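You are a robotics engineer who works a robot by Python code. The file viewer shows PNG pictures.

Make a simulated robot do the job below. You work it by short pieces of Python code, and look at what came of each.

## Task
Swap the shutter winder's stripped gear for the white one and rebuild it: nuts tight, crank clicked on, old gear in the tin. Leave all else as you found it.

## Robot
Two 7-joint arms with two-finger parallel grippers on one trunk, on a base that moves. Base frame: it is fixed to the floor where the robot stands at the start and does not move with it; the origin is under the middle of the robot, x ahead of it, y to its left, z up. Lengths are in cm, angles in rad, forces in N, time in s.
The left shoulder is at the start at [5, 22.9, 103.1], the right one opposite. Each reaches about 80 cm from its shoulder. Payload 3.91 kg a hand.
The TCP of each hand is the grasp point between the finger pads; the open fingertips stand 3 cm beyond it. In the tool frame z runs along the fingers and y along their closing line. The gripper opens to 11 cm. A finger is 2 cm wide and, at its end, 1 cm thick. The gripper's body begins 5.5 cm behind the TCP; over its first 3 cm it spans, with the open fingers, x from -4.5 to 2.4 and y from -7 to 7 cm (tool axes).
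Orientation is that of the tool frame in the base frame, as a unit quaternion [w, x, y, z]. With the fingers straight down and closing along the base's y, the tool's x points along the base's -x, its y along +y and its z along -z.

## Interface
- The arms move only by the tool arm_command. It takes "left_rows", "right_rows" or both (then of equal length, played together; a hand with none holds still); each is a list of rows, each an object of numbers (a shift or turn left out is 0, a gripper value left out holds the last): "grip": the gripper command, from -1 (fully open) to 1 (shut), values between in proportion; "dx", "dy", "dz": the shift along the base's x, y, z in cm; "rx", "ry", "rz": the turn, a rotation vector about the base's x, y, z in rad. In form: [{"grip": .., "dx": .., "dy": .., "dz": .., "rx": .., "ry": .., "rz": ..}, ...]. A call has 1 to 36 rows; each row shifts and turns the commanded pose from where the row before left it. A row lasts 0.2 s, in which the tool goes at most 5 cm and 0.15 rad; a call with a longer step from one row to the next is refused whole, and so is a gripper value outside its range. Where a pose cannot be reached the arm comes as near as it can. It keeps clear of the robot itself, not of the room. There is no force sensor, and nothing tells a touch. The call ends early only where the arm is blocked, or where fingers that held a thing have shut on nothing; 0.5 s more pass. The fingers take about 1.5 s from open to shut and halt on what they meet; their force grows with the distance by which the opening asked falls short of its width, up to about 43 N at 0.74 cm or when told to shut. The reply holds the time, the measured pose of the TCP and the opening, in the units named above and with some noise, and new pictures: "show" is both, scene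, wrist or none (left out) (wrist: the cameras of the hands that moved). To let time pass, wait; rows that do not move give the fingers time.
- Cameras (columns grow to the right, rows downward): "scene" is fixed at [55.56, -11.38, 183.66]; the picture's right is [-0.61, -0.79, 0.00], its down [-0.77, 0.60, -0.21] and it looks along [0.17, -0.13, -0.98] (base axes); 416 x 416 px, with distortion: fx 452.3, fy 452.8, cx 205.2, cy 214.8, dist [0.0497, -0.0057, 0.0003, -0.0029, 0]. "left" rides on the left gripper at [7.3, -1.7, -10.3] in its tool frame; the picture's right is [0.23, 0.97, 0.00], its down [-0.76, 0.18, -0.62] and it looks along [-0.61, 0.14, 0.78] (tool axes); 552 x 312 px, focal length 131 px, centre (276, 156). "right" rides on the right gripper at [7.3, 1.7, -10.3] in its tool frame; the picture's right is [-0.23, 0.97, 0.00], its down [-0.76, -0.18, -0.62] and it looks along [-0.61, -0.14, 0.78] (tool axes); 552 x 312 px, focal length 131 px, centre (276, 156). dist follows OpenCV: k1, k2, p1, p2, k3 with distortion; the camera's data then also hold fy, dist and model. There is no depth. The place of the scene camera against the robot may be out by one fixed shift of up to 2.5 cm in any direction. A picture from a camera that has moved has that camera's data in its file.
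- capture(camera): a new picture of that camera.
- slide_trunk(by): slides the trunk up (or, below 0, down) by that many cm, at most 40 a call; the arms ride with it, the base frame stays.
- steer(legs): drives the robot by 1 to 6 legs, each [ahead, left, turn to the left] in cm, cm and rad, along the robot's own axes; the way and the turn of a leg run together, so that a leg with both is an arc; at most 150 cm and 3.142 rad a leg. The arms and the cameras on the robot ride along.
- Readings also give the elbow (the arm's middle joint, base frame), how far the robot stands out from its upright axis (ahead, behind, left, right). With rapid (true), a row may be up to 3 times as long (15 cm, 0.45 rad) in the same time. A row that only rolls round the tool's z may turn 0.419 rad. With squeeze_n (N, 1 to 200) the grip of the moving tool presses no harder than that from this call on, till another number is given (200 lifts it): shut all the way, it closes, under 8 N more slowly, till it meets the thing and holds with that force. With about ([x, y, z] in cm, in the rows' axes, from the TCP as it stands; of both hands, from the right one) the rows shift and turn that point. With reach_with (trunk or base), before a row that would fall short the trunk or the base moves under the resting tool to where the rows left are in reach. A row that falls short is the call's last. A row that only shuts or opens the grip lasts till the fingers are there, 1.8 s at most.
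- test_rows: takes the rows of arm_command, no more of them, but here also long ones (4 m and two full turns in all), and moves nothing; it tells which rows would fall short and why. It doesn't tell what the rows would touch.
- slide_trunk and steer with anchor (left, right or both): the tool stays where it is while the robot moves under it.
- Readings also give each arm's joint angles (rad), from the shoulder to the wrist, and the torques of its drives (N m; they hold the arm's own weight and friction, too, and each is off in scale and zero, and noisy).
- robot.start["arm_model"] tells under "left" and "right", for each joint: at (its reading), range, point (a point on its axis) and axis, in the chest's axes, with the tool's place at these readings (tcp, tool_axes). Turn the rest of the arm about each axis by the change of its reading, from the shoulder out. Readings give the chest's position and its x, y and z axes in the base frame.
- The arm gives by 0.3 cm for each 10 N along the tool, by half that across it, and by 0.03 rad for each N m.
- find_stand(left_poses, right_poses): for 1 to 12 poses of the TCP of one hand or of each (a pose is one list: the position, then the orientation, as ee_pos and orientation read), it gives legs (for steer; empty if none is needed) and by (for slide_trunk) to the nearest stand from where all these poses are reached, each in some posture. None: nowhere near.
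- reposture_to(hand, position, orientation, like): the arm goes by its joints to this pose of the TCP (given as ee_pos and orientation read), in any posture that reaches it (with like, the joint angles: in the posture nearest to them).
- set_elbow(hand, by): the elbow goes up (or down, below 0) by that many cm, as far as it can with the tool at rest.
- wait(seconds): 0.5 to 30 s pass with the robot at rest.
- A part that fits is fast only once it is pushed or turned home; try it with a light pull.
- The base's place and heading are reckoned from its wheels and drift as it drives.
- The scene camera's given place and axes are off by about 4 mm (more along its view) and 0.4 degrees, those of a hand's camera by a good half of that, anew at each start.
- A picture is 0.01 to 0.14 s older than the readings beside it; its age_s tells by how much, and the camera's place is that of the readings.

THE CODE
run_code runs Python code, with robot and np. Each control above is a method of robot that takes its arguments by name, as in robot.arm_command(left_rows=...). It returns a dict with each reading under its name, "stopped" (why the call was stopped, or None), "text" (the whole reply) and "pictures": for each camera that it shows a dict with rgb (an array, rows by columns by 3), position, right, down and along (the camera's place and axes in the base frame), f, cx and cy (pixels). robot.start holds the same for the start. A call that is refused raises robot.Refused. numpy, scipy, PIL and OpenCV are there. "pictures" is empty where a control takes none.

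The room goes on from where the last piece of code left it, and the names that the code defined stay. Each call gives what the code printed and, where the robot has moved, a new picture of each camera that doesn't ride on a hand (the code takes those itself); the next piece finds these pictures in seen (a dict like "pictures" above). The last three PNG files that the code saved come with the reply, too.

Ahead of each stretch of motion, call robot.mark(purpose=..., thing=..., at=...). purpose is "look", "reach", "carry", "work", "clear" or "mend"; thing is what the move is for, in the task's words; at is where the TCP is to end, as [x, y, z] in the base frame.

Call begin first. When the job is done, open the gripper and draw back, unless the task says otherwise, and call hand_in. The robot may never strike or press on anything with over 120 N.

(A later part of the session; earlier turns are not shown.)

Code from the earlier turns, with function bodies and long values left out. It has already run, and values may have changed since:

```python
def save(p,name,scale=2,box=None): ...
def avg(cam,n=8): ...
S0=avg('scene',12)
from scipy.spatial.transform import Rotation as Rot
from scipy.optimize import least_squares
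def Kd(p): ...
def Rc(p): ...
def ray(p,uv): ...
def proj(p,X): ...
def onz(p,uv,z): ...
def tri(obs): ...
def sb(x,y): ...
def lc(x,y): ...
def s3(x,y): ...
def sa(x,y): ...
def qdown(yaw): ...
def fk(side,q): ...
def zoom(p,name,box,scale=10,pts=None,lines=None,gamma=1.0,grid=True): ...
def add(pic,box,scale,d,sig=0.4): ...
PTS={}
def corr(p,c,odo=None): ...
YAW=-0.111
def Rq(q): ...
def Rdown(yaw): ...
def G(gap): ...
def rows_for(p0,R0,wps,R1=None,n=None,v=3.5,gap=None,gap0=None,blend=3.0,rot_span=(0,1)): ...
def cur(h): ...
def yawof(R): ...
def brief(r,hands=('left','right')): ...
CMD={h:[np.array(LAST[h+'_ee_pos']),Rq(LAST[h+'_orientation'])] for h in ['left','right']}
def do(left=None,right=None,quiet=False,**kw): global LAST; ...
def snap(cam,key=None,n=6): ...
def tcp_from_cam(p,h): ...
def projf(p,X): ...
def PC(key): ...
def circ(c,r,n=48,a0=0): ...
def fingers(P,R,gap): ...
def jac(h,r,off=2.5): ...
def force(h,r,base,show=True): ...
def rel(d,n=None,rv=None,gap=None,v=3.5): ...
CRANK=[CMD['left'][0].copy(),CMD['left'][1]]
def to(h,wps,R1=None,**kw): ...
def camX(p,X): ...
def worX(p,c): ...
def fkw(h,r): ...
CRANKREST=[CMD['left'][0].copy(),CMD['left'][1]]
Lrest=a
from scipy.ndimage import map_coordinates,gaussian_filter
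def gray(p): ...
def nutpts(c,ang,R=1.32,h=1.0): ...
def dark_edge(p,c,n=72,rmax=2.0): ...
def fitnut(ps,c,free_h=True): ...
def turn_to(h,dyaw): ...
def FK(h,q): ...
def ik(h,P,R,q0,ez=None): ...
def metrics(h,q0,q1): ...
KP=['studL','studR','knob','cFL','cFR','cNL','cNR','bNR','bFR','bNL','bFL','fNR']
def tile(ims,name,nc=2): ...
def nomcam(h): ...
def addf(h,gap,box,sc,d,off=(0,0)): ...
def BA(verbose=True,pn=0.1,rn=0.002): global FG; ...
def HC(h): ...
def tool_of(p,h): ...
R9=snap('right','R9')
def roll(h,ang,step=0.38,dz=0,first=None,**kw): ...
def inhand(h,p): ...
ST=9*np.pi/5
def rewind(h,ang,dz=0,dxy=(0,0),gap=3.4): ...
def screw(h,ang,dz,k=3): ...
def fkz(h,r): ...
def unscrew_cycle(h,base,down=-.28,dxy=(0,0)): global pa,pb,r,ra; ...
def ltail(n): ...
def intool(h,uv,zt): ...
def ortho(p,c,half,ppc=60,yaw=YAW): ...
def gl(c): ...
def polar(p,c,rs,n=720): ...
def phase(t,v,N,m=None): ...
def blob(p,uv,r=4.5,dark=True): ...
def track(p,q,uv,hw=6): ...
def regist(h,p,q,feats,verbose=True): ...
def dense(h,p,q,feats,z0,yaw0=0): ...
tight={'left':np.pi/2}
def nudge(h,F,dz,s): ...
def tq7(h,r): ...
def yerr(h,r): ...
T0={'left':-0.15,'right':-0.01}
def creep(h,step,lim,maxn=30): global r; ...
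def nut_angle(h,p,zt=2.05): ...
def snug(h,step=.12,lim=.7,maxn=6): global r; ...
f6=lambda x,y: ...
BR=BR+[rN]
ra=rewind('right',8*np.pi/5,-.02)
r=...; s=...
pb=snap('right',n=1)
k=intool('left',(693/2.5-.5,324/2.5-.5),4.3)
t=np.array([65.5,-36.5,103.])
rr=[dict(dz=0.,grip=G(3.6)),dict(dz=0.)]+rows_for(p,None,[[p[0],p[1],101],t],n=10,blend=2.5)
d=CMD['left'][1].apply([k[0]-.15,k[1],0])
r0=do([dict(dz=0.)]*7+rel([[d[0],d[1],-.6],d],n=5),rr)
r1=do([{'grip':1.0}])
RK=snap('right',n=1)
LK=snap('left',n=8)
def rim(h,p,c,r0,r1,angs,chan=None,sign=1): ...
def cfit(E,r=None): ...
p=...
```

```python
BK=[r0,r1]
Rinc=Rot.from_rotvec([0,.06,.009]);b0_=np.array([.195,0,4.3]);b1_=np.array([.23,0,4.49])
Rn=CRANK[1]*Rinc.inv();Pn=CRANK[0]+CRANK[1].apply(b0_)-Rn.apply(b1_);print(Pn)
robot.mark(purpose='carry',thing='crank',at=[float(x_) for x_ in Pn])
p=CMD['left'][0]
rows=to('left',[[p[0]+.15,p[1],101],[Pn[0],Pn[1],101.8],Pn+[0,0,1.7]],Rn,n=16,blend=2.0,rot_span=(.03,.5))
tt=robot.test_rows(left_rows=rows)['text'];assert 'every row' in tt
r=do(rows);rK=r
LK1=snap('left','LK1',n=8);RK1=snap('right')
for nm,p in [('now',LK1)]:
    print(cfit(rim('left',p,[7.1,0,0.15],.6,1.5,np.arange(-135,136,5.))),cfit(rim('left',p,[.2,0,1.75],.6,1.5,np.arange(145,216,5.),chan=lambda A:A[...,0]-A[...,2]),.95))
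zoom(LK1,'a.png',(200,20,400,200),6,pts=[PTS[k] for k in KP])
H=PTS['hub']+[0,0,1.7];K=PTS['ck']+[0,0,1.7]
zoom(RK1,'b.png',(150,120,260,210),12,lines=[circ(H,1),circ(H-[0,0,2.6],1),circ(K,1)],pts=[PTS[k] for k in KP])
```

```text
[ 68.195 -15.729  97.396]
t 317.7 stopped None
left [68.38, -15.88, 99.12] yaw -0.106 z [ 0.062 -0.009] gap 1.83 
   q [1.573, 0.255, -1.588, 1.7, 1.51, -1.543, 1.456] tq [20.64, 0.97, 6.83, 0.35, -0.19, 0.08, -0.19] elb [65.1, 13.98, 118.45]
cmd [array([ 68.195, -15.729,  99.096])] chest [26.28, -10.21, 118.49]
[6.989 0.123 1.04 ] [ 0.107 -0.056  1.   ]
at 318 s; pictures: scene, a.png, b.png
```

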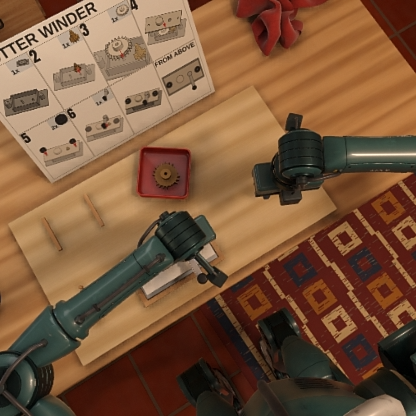

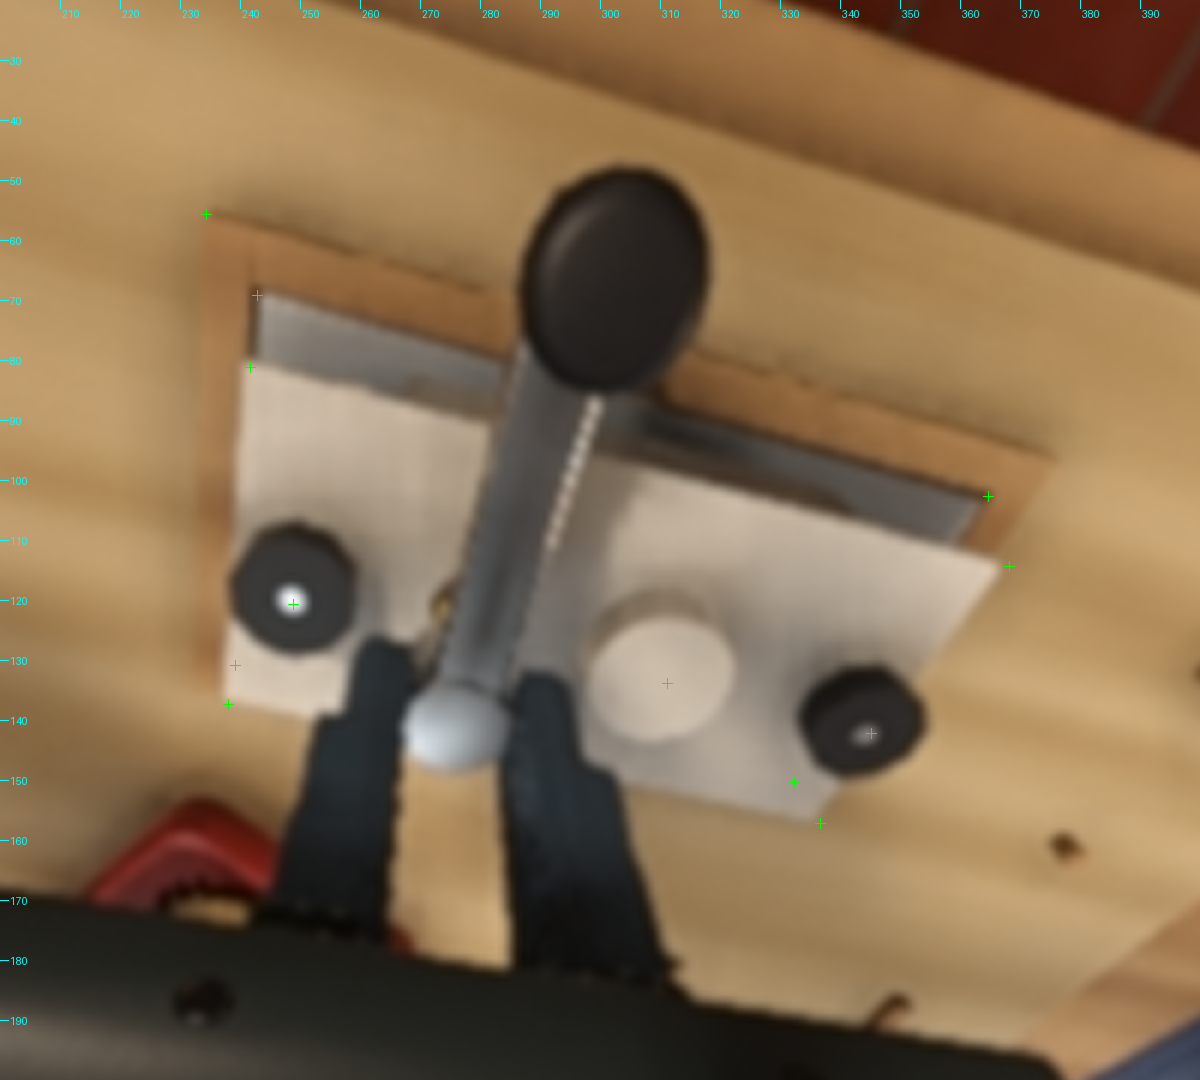

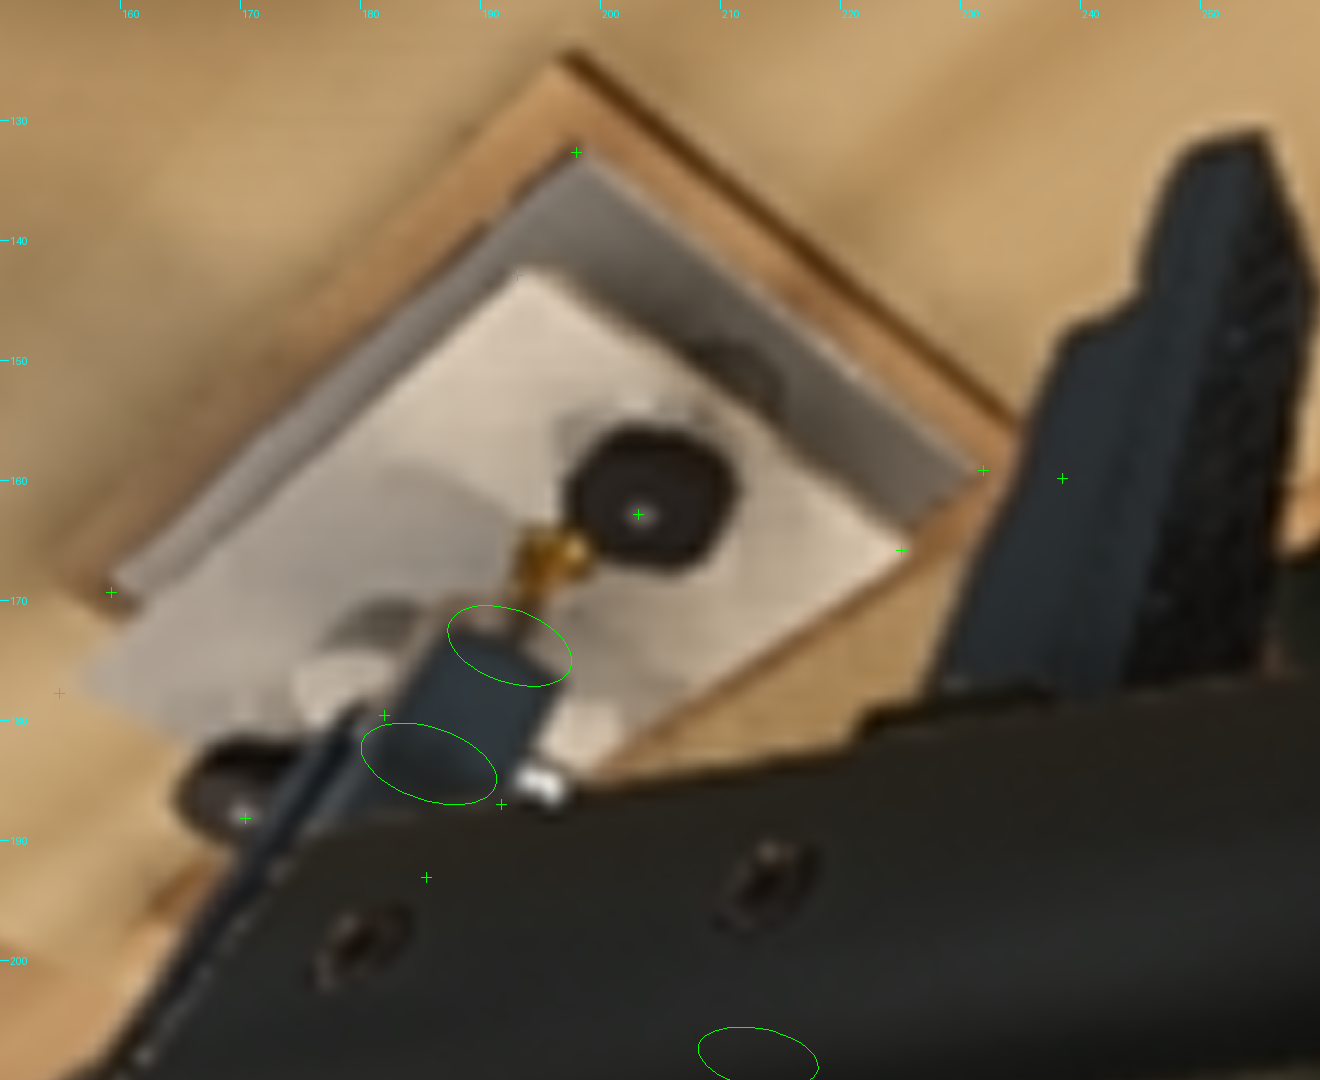

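```python
def pnp(p,obs):
    X=np.array([PTS[k] for k in obs]);U=np.array(list(obs.values()))
    s=least_squares(lambda x:np.r_[((projf(corr(p,x),X)-U)/.3).ravel(),x[:3]/.002,x[3:]/.2],np.zeros(6),x_scale=[.002]*3+[.2]*3)
    return corr(p,s.x)
z6=lambda d:{k:(200+x/6,20+y/6) for k,(x,y) in d.items()}
o3=z6(dict(studL=(893,787),studR=(261,659),cNR=(213,404),cNL=(1036,606),bNR=(222,331),bNL=(1005,533)))
o1=z6(dict(studL=(865,735),studR=(291,600),cNR=(241,361),cNL=(1006,566),bNR=(254,288),bNL=(988,499)))
for o,p in [(o3,PC('L3')),(o1,LK1)]:
    for k in ['studL','studR']: o[k]=blob(p,o[k],4.5,False)
Pa,Ra_=tool_of(pnp(PC('L3'),o3),'left');Pb,Rb_=tool_of(pnp(LK1,o1),'left')
off=Pb+Rb_.apply(b1_)-Pa-Ra_.apply(b0_);print(off,((Rb_*Rinc)*Ra_.inv()).as_rotvec())
c=np.r_[-off[:2],0];assert np.abs(c).max()<.25
robot.mark(purpose='work',thing='crank',at=[float(x_) for x_ in Pn])
r=do(rel([c+[0,0,-.2],c+[0,0,-1.1]],n=4));F=force('left',r,rK)
if F[2]>-4.5:
    r=do(rel([0,0,-.4],n=2));F=force('left',r,rK)
a=snap('left');b=snap('right');zoom(a,'a.png',(200,20,400,200),6);zoom(b,'b.png',(150,120,260,210),9)
```

```text
[ 0.194 -0.138  1.72 ] [-0.007  0.001  0.002]
t 318.7 stopped None
left [68.11, -15.71, 98.15] yaw -0.106 z [ 0.061 -0.013] gap 1.83 
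   q [1.557, 0.262, -1.6, 1.716, 1.491, -1.529, 1.464] tq [18.27, 0.3, 5.78, 0.08, -0.01, 0.1, -0.18] elb [64.83, 14.29, 118.0]
cmd [array([ 68.001, -15.591,  97.996])] chest [26.28, -10.2, 118.5]
  force by hand (x,y,z,Tz): [-0.47 -0.51 -4.34  0.04]
t 319.5 stopped None
left [68.12, -15.62, 97.45] yaw -0.108 z [ 0.062 -0.009] gap 1.83 
   q [1.548, 0.262, -1.607, 1.714, 1.48, -1.522, 1.466] tq [19.73, -0.12, 7.48, 0.57, -0.01, -0.07, -0.18] elb [64.82, 14.72, 117.79]
cmd [array([ 68.001, -15.591,  97.596])] chest [26.29, -10.2, 118.49]
  force by hand (x,y,z,Tz): [-1.26  0.08  1.08 -0.  ]
at 320 s; pictures: scene, a.png, b.png
```

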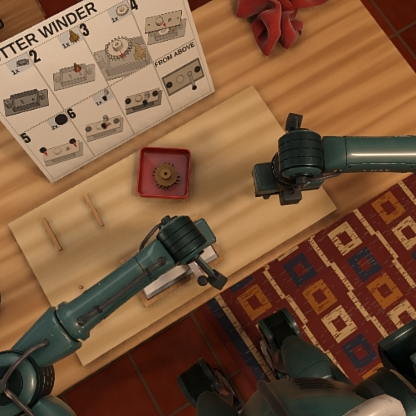

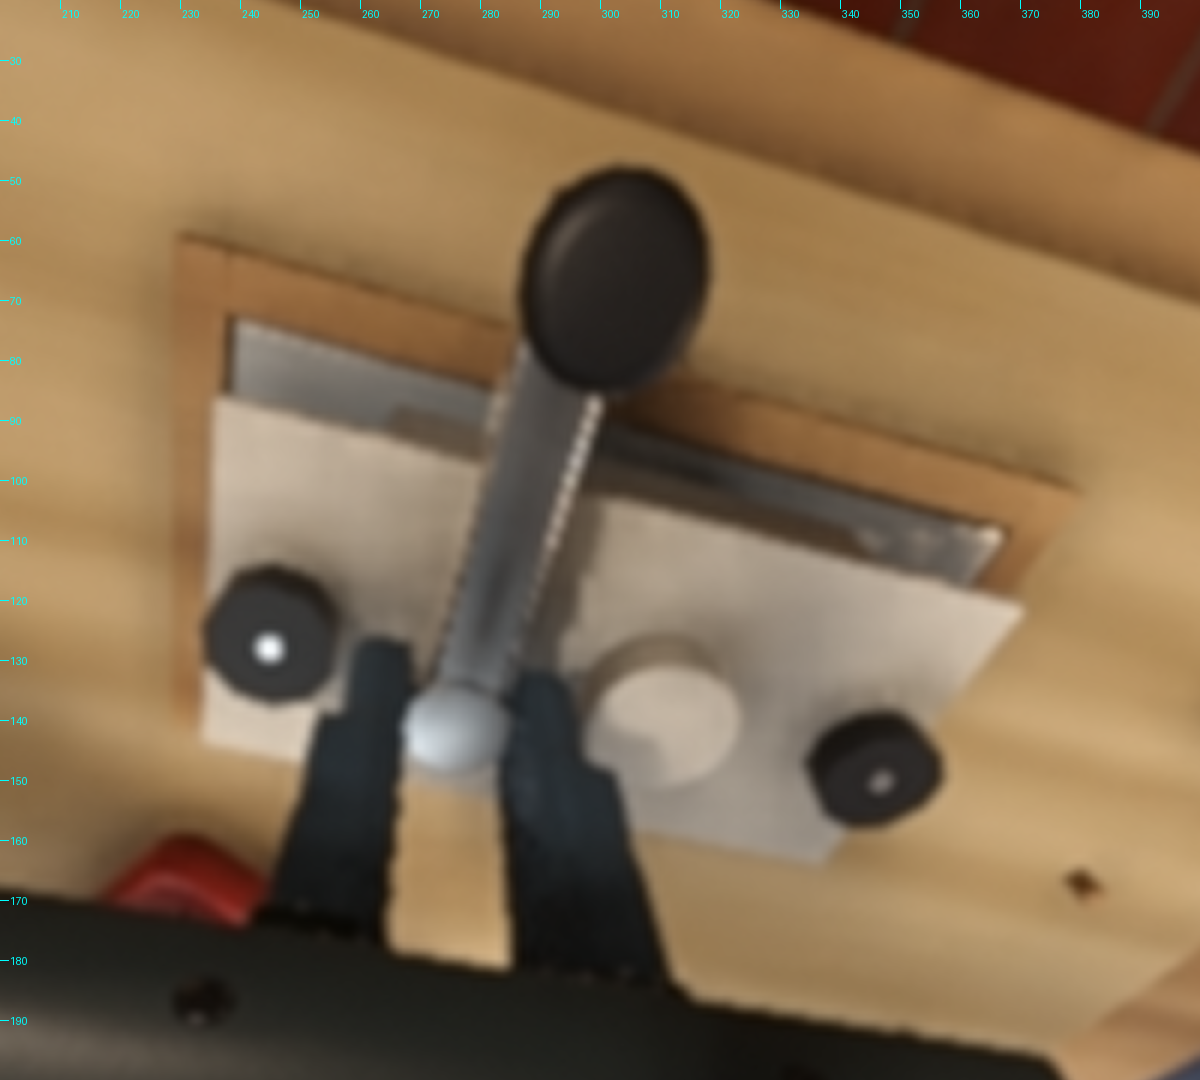

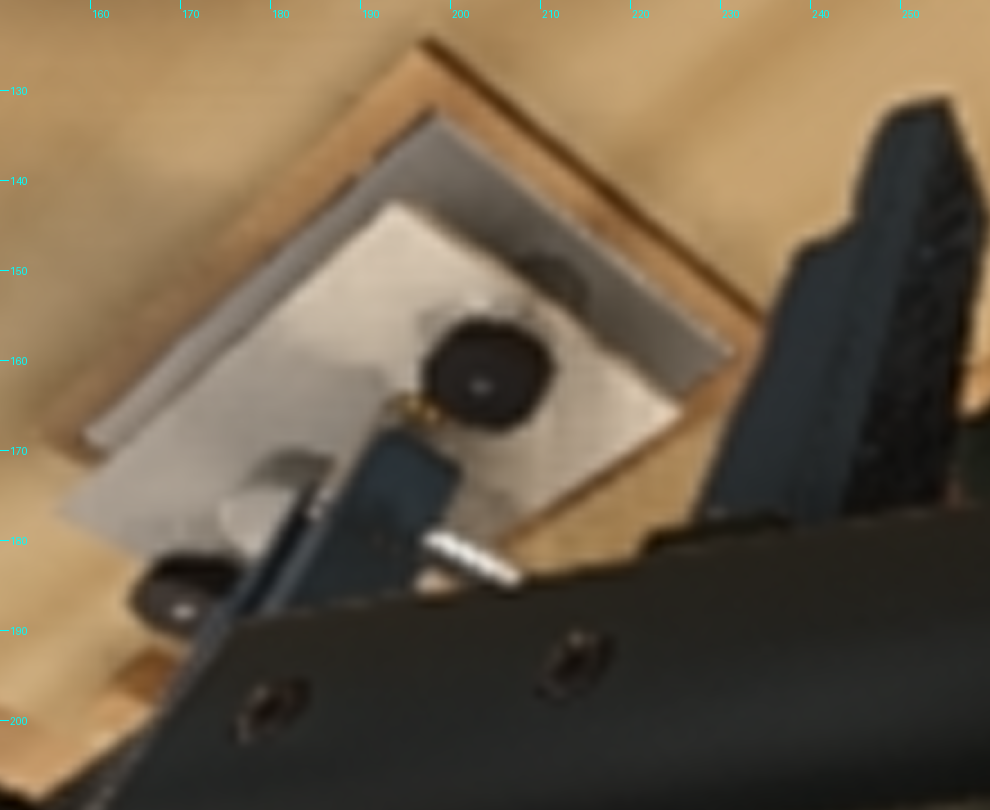

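```python
BK2=[rK,r];prev=[a]
def studs(p): return np.r_[blob(p,(245,128.5),5,False),blob(p,(347,150.5),4.5,False)]
print('orig',studs(PC('L3')),'now',studs(a))
for i in range(4):
    r=do([dict(dz=-.13),dict(dz=-.12)],quiet=True);F=force('left',r,BK2);a=snap('left',n=3);prev.append(a)
    print(CMD['left'][0][2],r['left_ee_pos'],studs(a),cfit(rim('left',a,[7.1,0,0.15],.6,1.5,np.arange(-135,136,5.))))
    if F[2]<-17: break
b=snap('right');zoom(a,'a.png',(200,20,400,200),6);zoom(b,'b.png',(150,120,260,210),9)
```

```text
orig [243.676 129.989 348.899 151.097] now [244.926 128.086 346.96  150.41 ]
  force by hand (x,y,z,Tz): [ 0.07 -0.82 -0.42 -0.03]
97.34571201410742 [68.11, -15.72, 97.33] [244.591 128.8   347.511 151.4  ] [6.992 0.123 1.037]
  force by hand (x,y,z,Tz): [-1.01 -1.03 -5.15 -0.02]
97.09571201410742 [68.18, -15.67, 97.18] [244.167 129.258 347.743 152.25 ] [6.996 0.121 1.034]
  force by hand (x,y,z,Tz): [ -2.08  -1.65 -10.02  -0.07]
96.84571201410742 [68.16, -15.67, 97.18] [244.095 129.358 347.75  152.302] [6.973 0.138 1.046]
  force by hand (x,y,z,Tz): [ -1.12  -1.63 -16.97   0.04]
96.59571201410742 [68.17, -15.67, 97.17] [244.08  129.304 347.83  152.32 ] [6.975 0.136 1.045]
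at 322 s; pictures: scene, a.png, b.png
```

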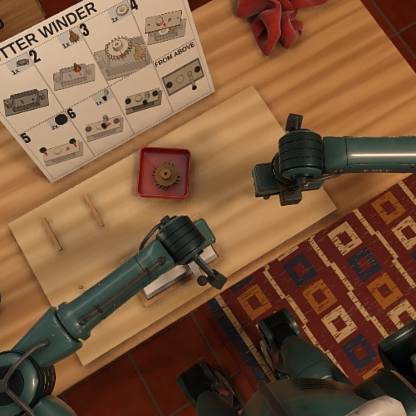

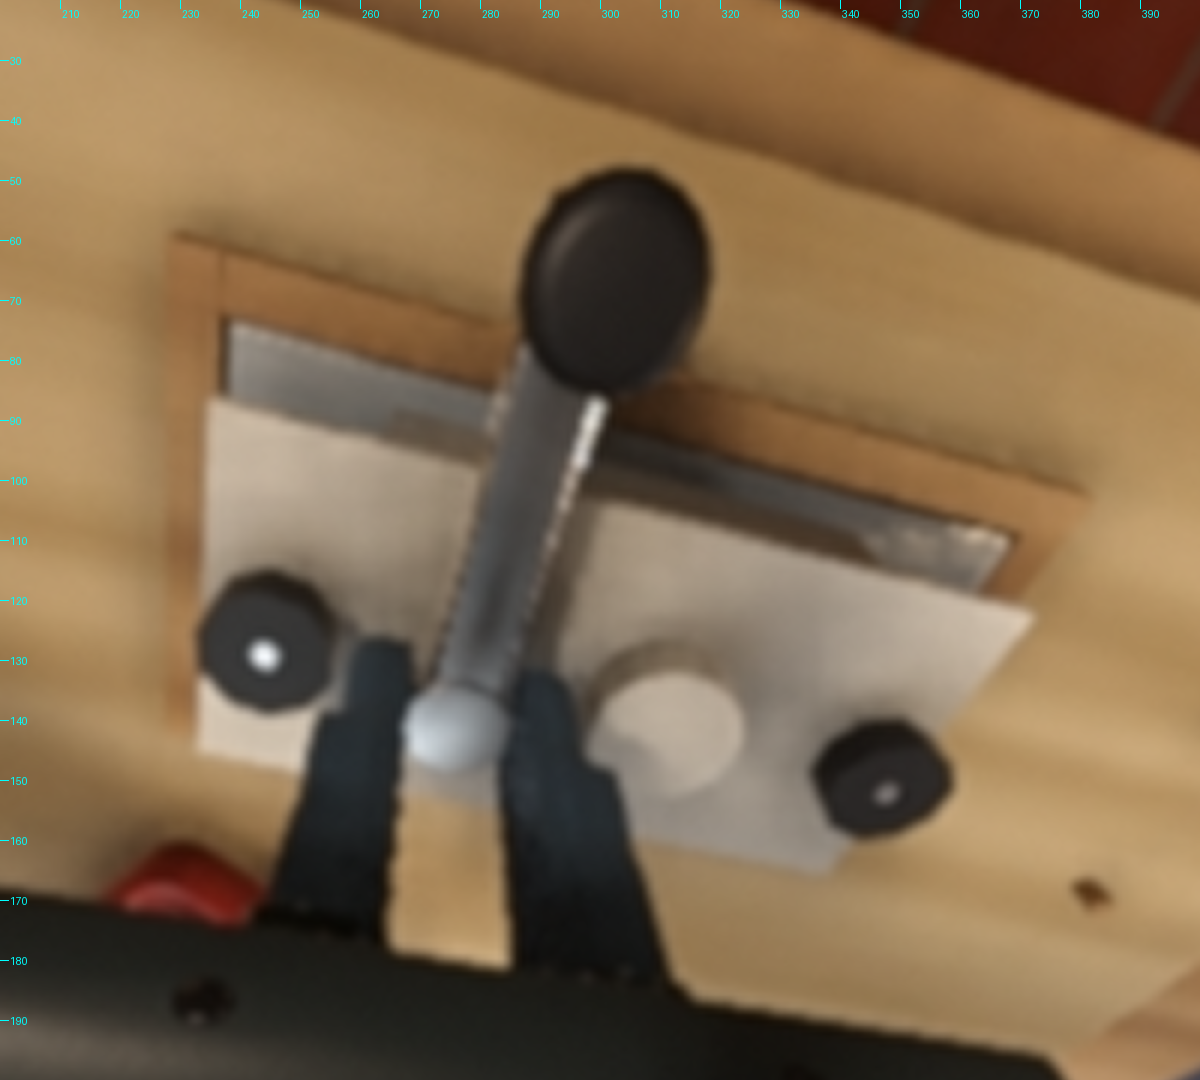

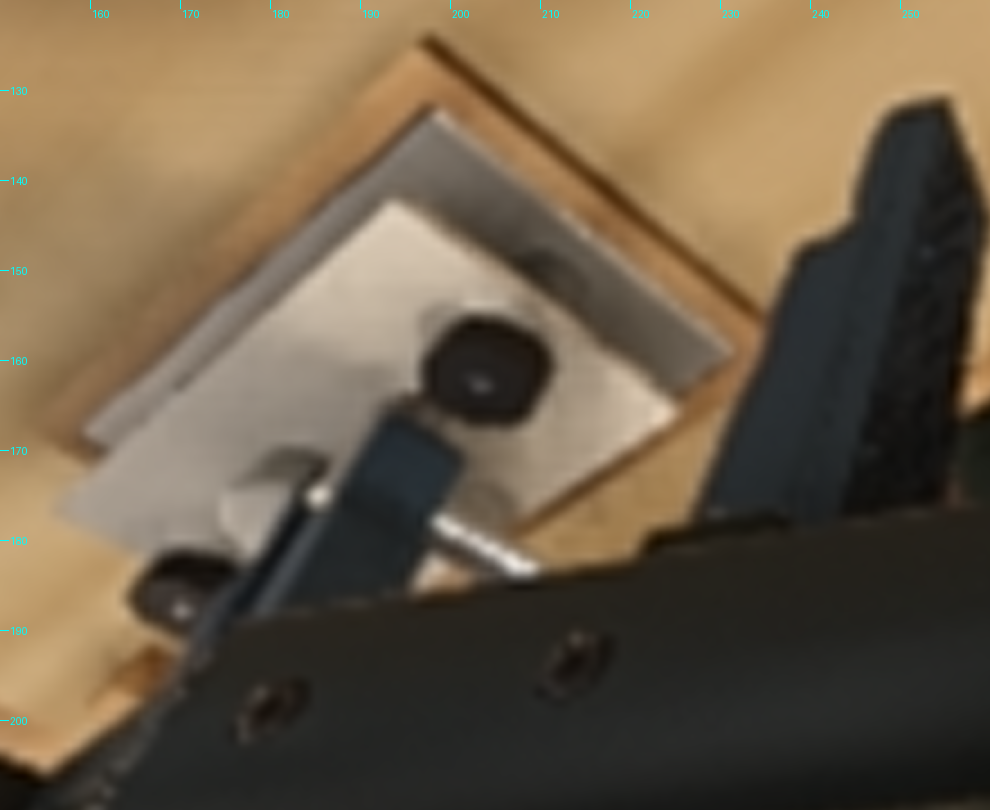

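```python
o2=z6(dict(studL=(887,794),studR=(264,656),cNR=(208,398),cNL=(1038,617),bNR=(226,319),bNL=(1013,538)))
for k in ['studL','studR']: o2[k]=blob(a,o2[k],4.5,False)
Pb,Rb_=tool_of(pnp(a,o2),'left');print(Pb+Rb_.apply(b1_)-Pa-Ra_.apply(b0_))
pressed=a
r=do(rel([0,0,97.3-CMD['left'][0][2]],n=4),quiet=True);F=force('left',r,BK2);a=snap('left',n=4)
print(CMD['left'][0][2],r['left_ee_pos'],studs(a),cfit(rim('left',a,[7.1,0,0.15],.6,1.5,np.arange(-135,136,5.))))
if F[2]<3.5:
    r=do([dict(dz=.1)],quiet=True);F=force('left',r,BK2);a=snap('left',n=4)
    print(CMD['left'][0][2],r['left_ee_pos'],studs(a),cfit(rim('left',a,[7.1,0,0.15],.6,1.5,np.arange(-135,136,5.))))
b2=snap('right');tile([zoom(b,None,(175,150,225,190),13),zoom(b2,None,(175,150,225,190),13)],'a.png')
print(track(b,b2,(203,180),4))
```

```text
[-0.03   0.029 -0.113]
  force by hand (x,y,z,Tz): [-1.9   1.07  0.84  0.02]
97.30000000000001 [68.17, -15.66, 97.2] [244.108 129.268 347.841 152.31 ] [6.975 0.136 1.046]
  force by hand (x,y,z,Tz): [-1.14  1.27  4.73 -0.02]
97.4 [68.18, -15.65, 97.21] [243.98  129.21  347.564 152.258] [6.975 0.137 1.046]
(array([0.65 , 0.752]), np.float64(0.2609788128498003))
at 323 s; pictures: scene, a.png
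```

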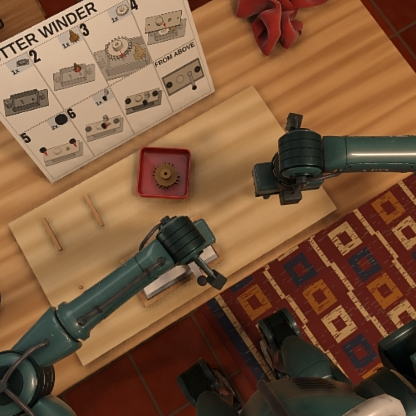

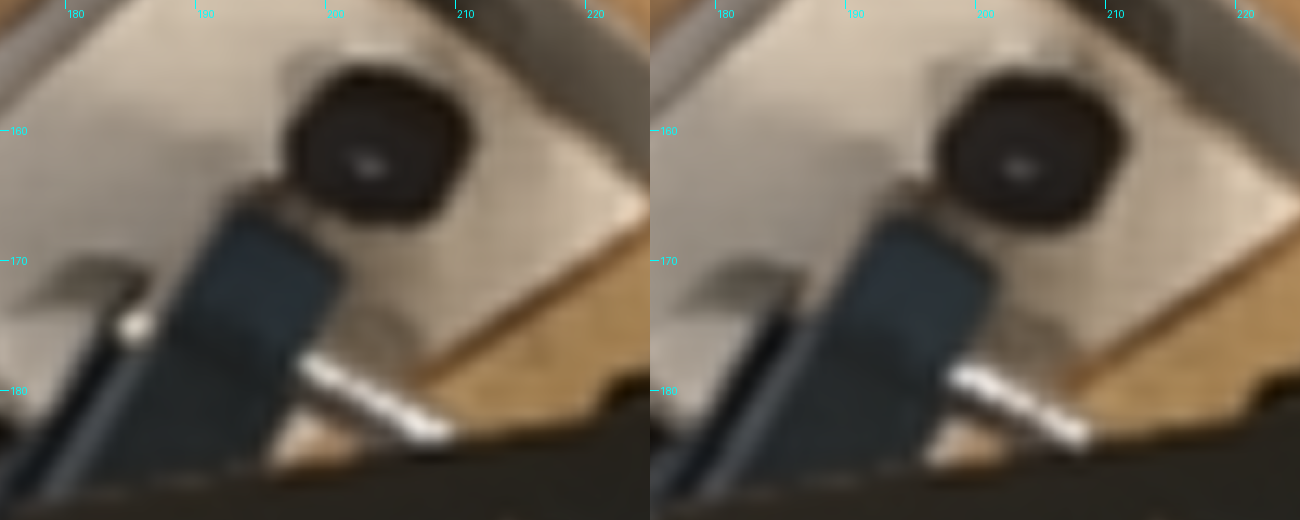

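```python
robot.mark(purpose='clear',thing='crank',at=[66,6,108])
p=CMD['left'][0]+[0,0,-.17]
rows=[dict(dz=-.17),dict(grip=G(3.6))]+rows_for(p,CMD['left'][1],[[p[0]-.2,p[1],105],[66,6,108]],Rdown(YAW),v=3.2,blend=3,rot_span=(.2,1))
r=do(rows)
SF=snap('scene',n=10);LF=snap('left')
tile([zoom(S0,None,(0,0,416,416),1.7,grid=False),zoom(SF,None,(0,0,416,416),1.7,grid=False)],'a.png')
tile([zoom(S0,None,(112,208,230,312),6),zoom(SF,None,(112,208,230,312),6)],'b.png')
zoom(LF,'c.png',(60,40,250,190),7,lines=[circ(PTS['hub'],1),circ(PTS['ck'],1)],pts=[PTS['studL'],PTS['studR']])
```

```text
t 326.9 stopped None
left [66.0, 5.95, 107.95] yaw -0.110 z [ 0.006 -0.006] gap 3.55 
   q [1.684, 0.956, -1.403, 2.107, 1.759, -1.752, 1.182] tq [15.89, -0.84, 5.93, -1.46, -0.09, 0.01, -0.13] elb [55.55, 33.63, 120.79]
cmd [array([ 66.,   6., 108.])] chest [26.36, -10.05, 118.46]
at 327 s; pictures: scene, a.png, b.png, c.png
```

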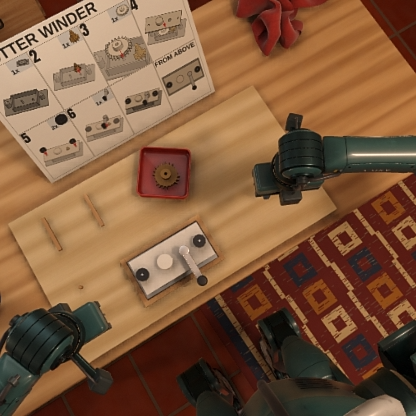

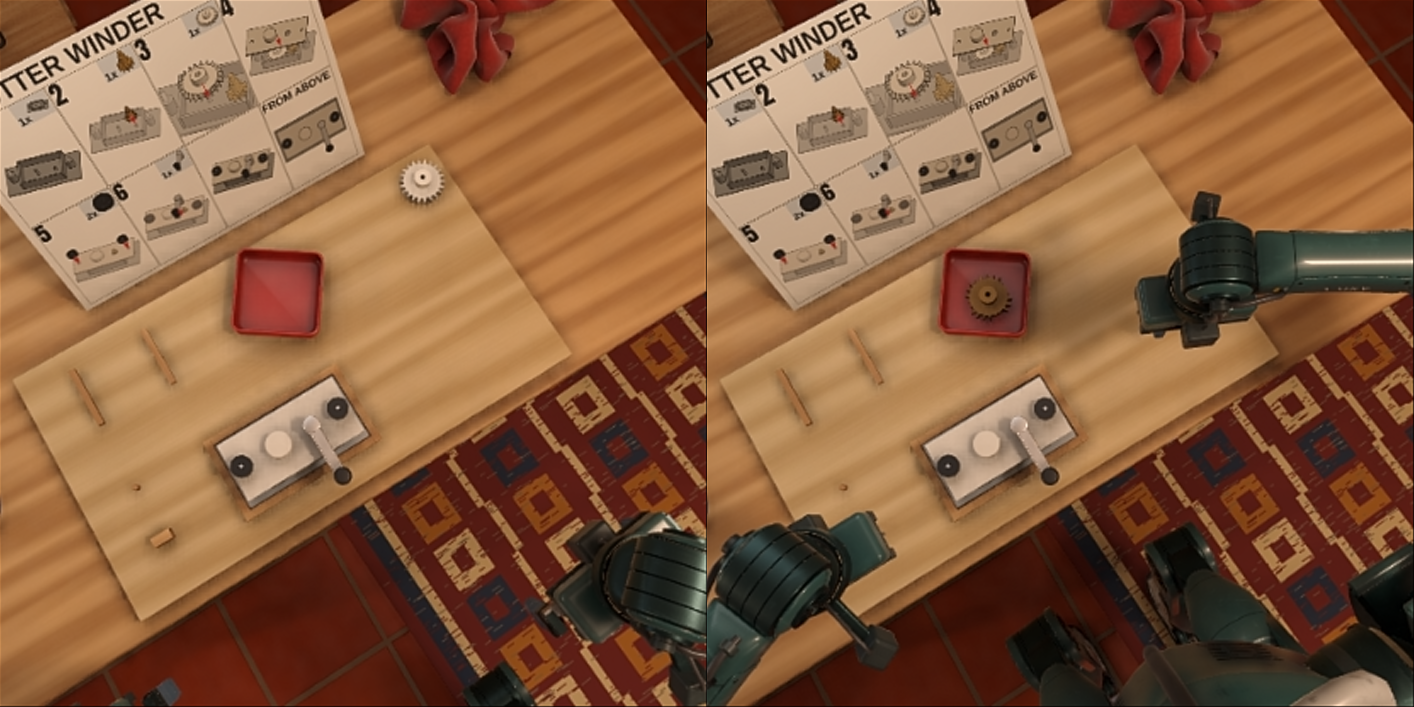

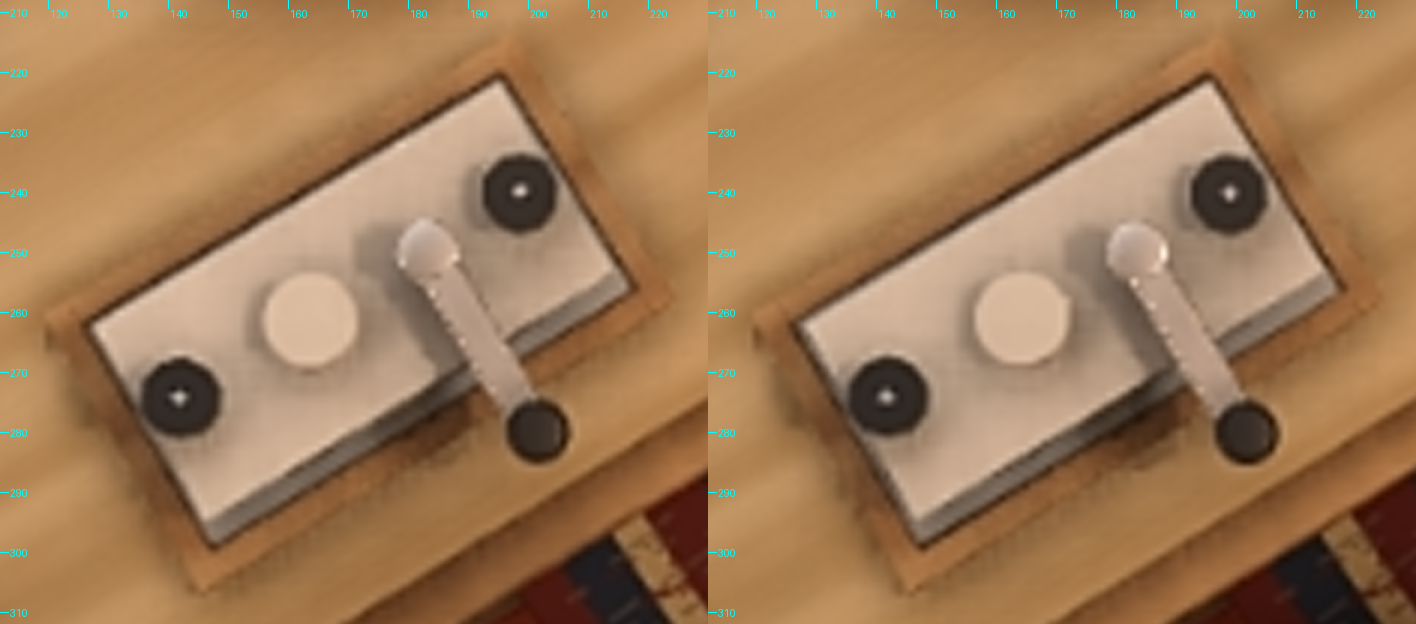

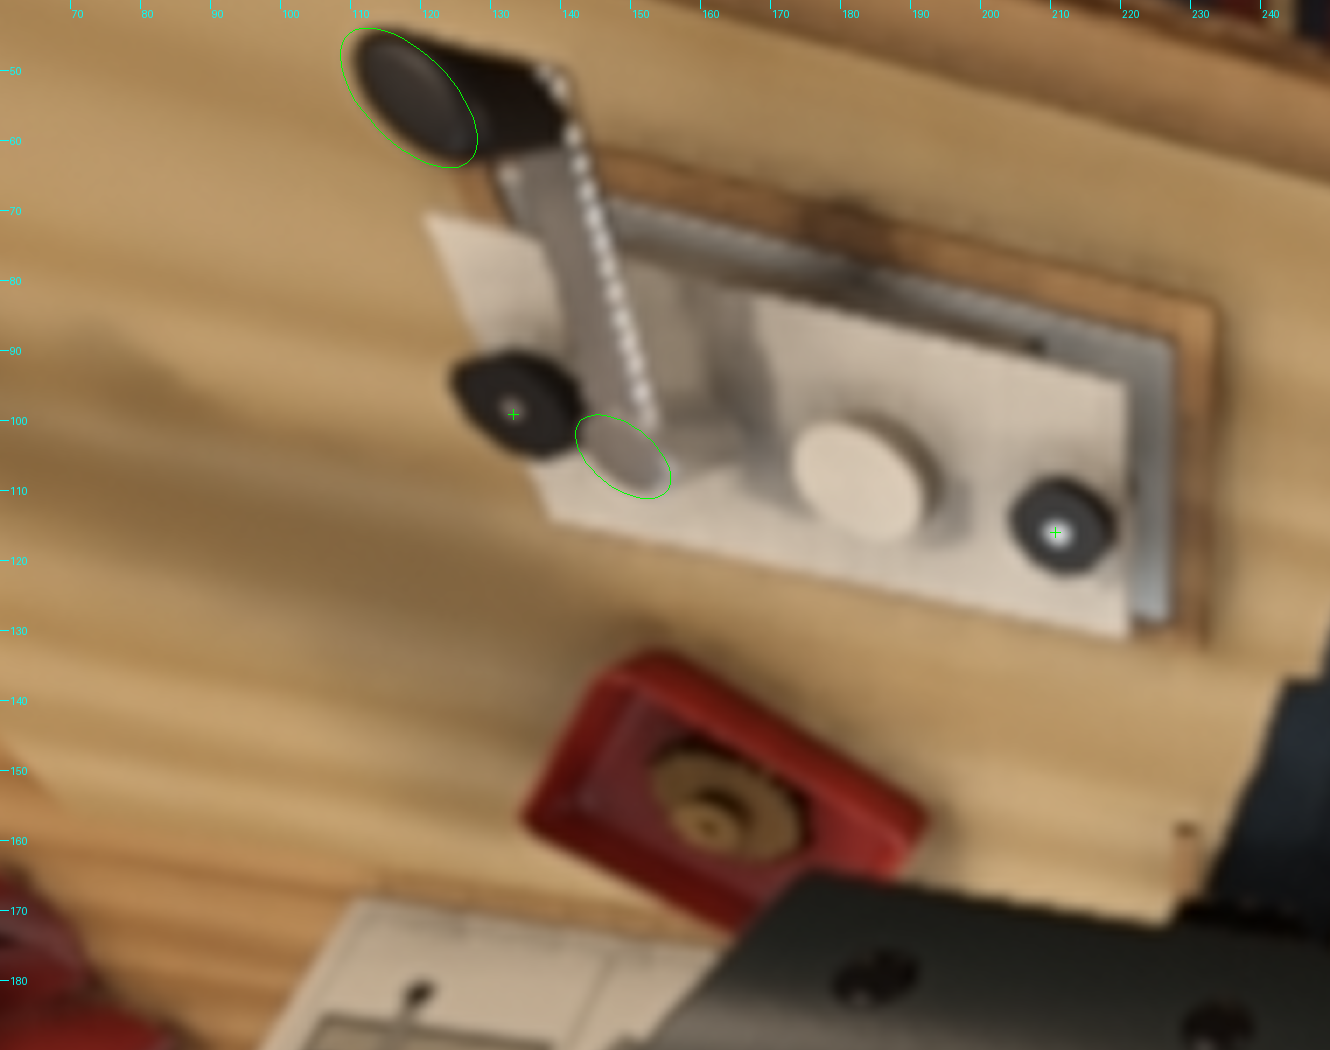

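```python
robot.mark(purpose='clear',thing='shutter winder',at=[63,6.3,111])
r=do(rel([-3,.3,3],n=7,gap=11),rel([-3,0,8],n=7,gap=11))
```

```text
t 328.7 stopped None
left [63.01, 6.24, 111.11] yaw -0.118 z [0. 0.] gap 10.97 
   q [1.763, 0.979, -1.37, 2.182, 1.869, -1.798, 1.246] tq [14.84, -0.68, 5.97, -1.38, -0.13, -0.04, -0.15] elb [55.18, 34.32, 122.88]
right [62.49, -36.54, 110.91] yaw 2.611 z [ 0.005 -0.004] gap 11.0 
   q [1.826, 0.96, -1.487, 2.023, -1.312, 1.766, 1.506] tq [10.75, -2.53, 3.86, -2.01, 0.01, -0.06, -0.04] elb [44.94, -59.91, 123.64]
cmd [array([ 63. ,   6.3, 111. ]), array([ 62.5, -36.5, 111. ])] chest [26.35, -10.11, 118.45]
at 329 s; pictures: scene
```

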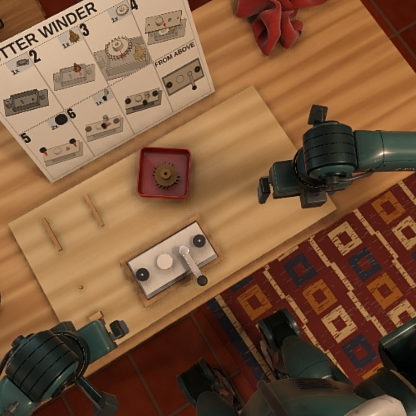

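Request:
hand_in()

```text
Handed in.
```

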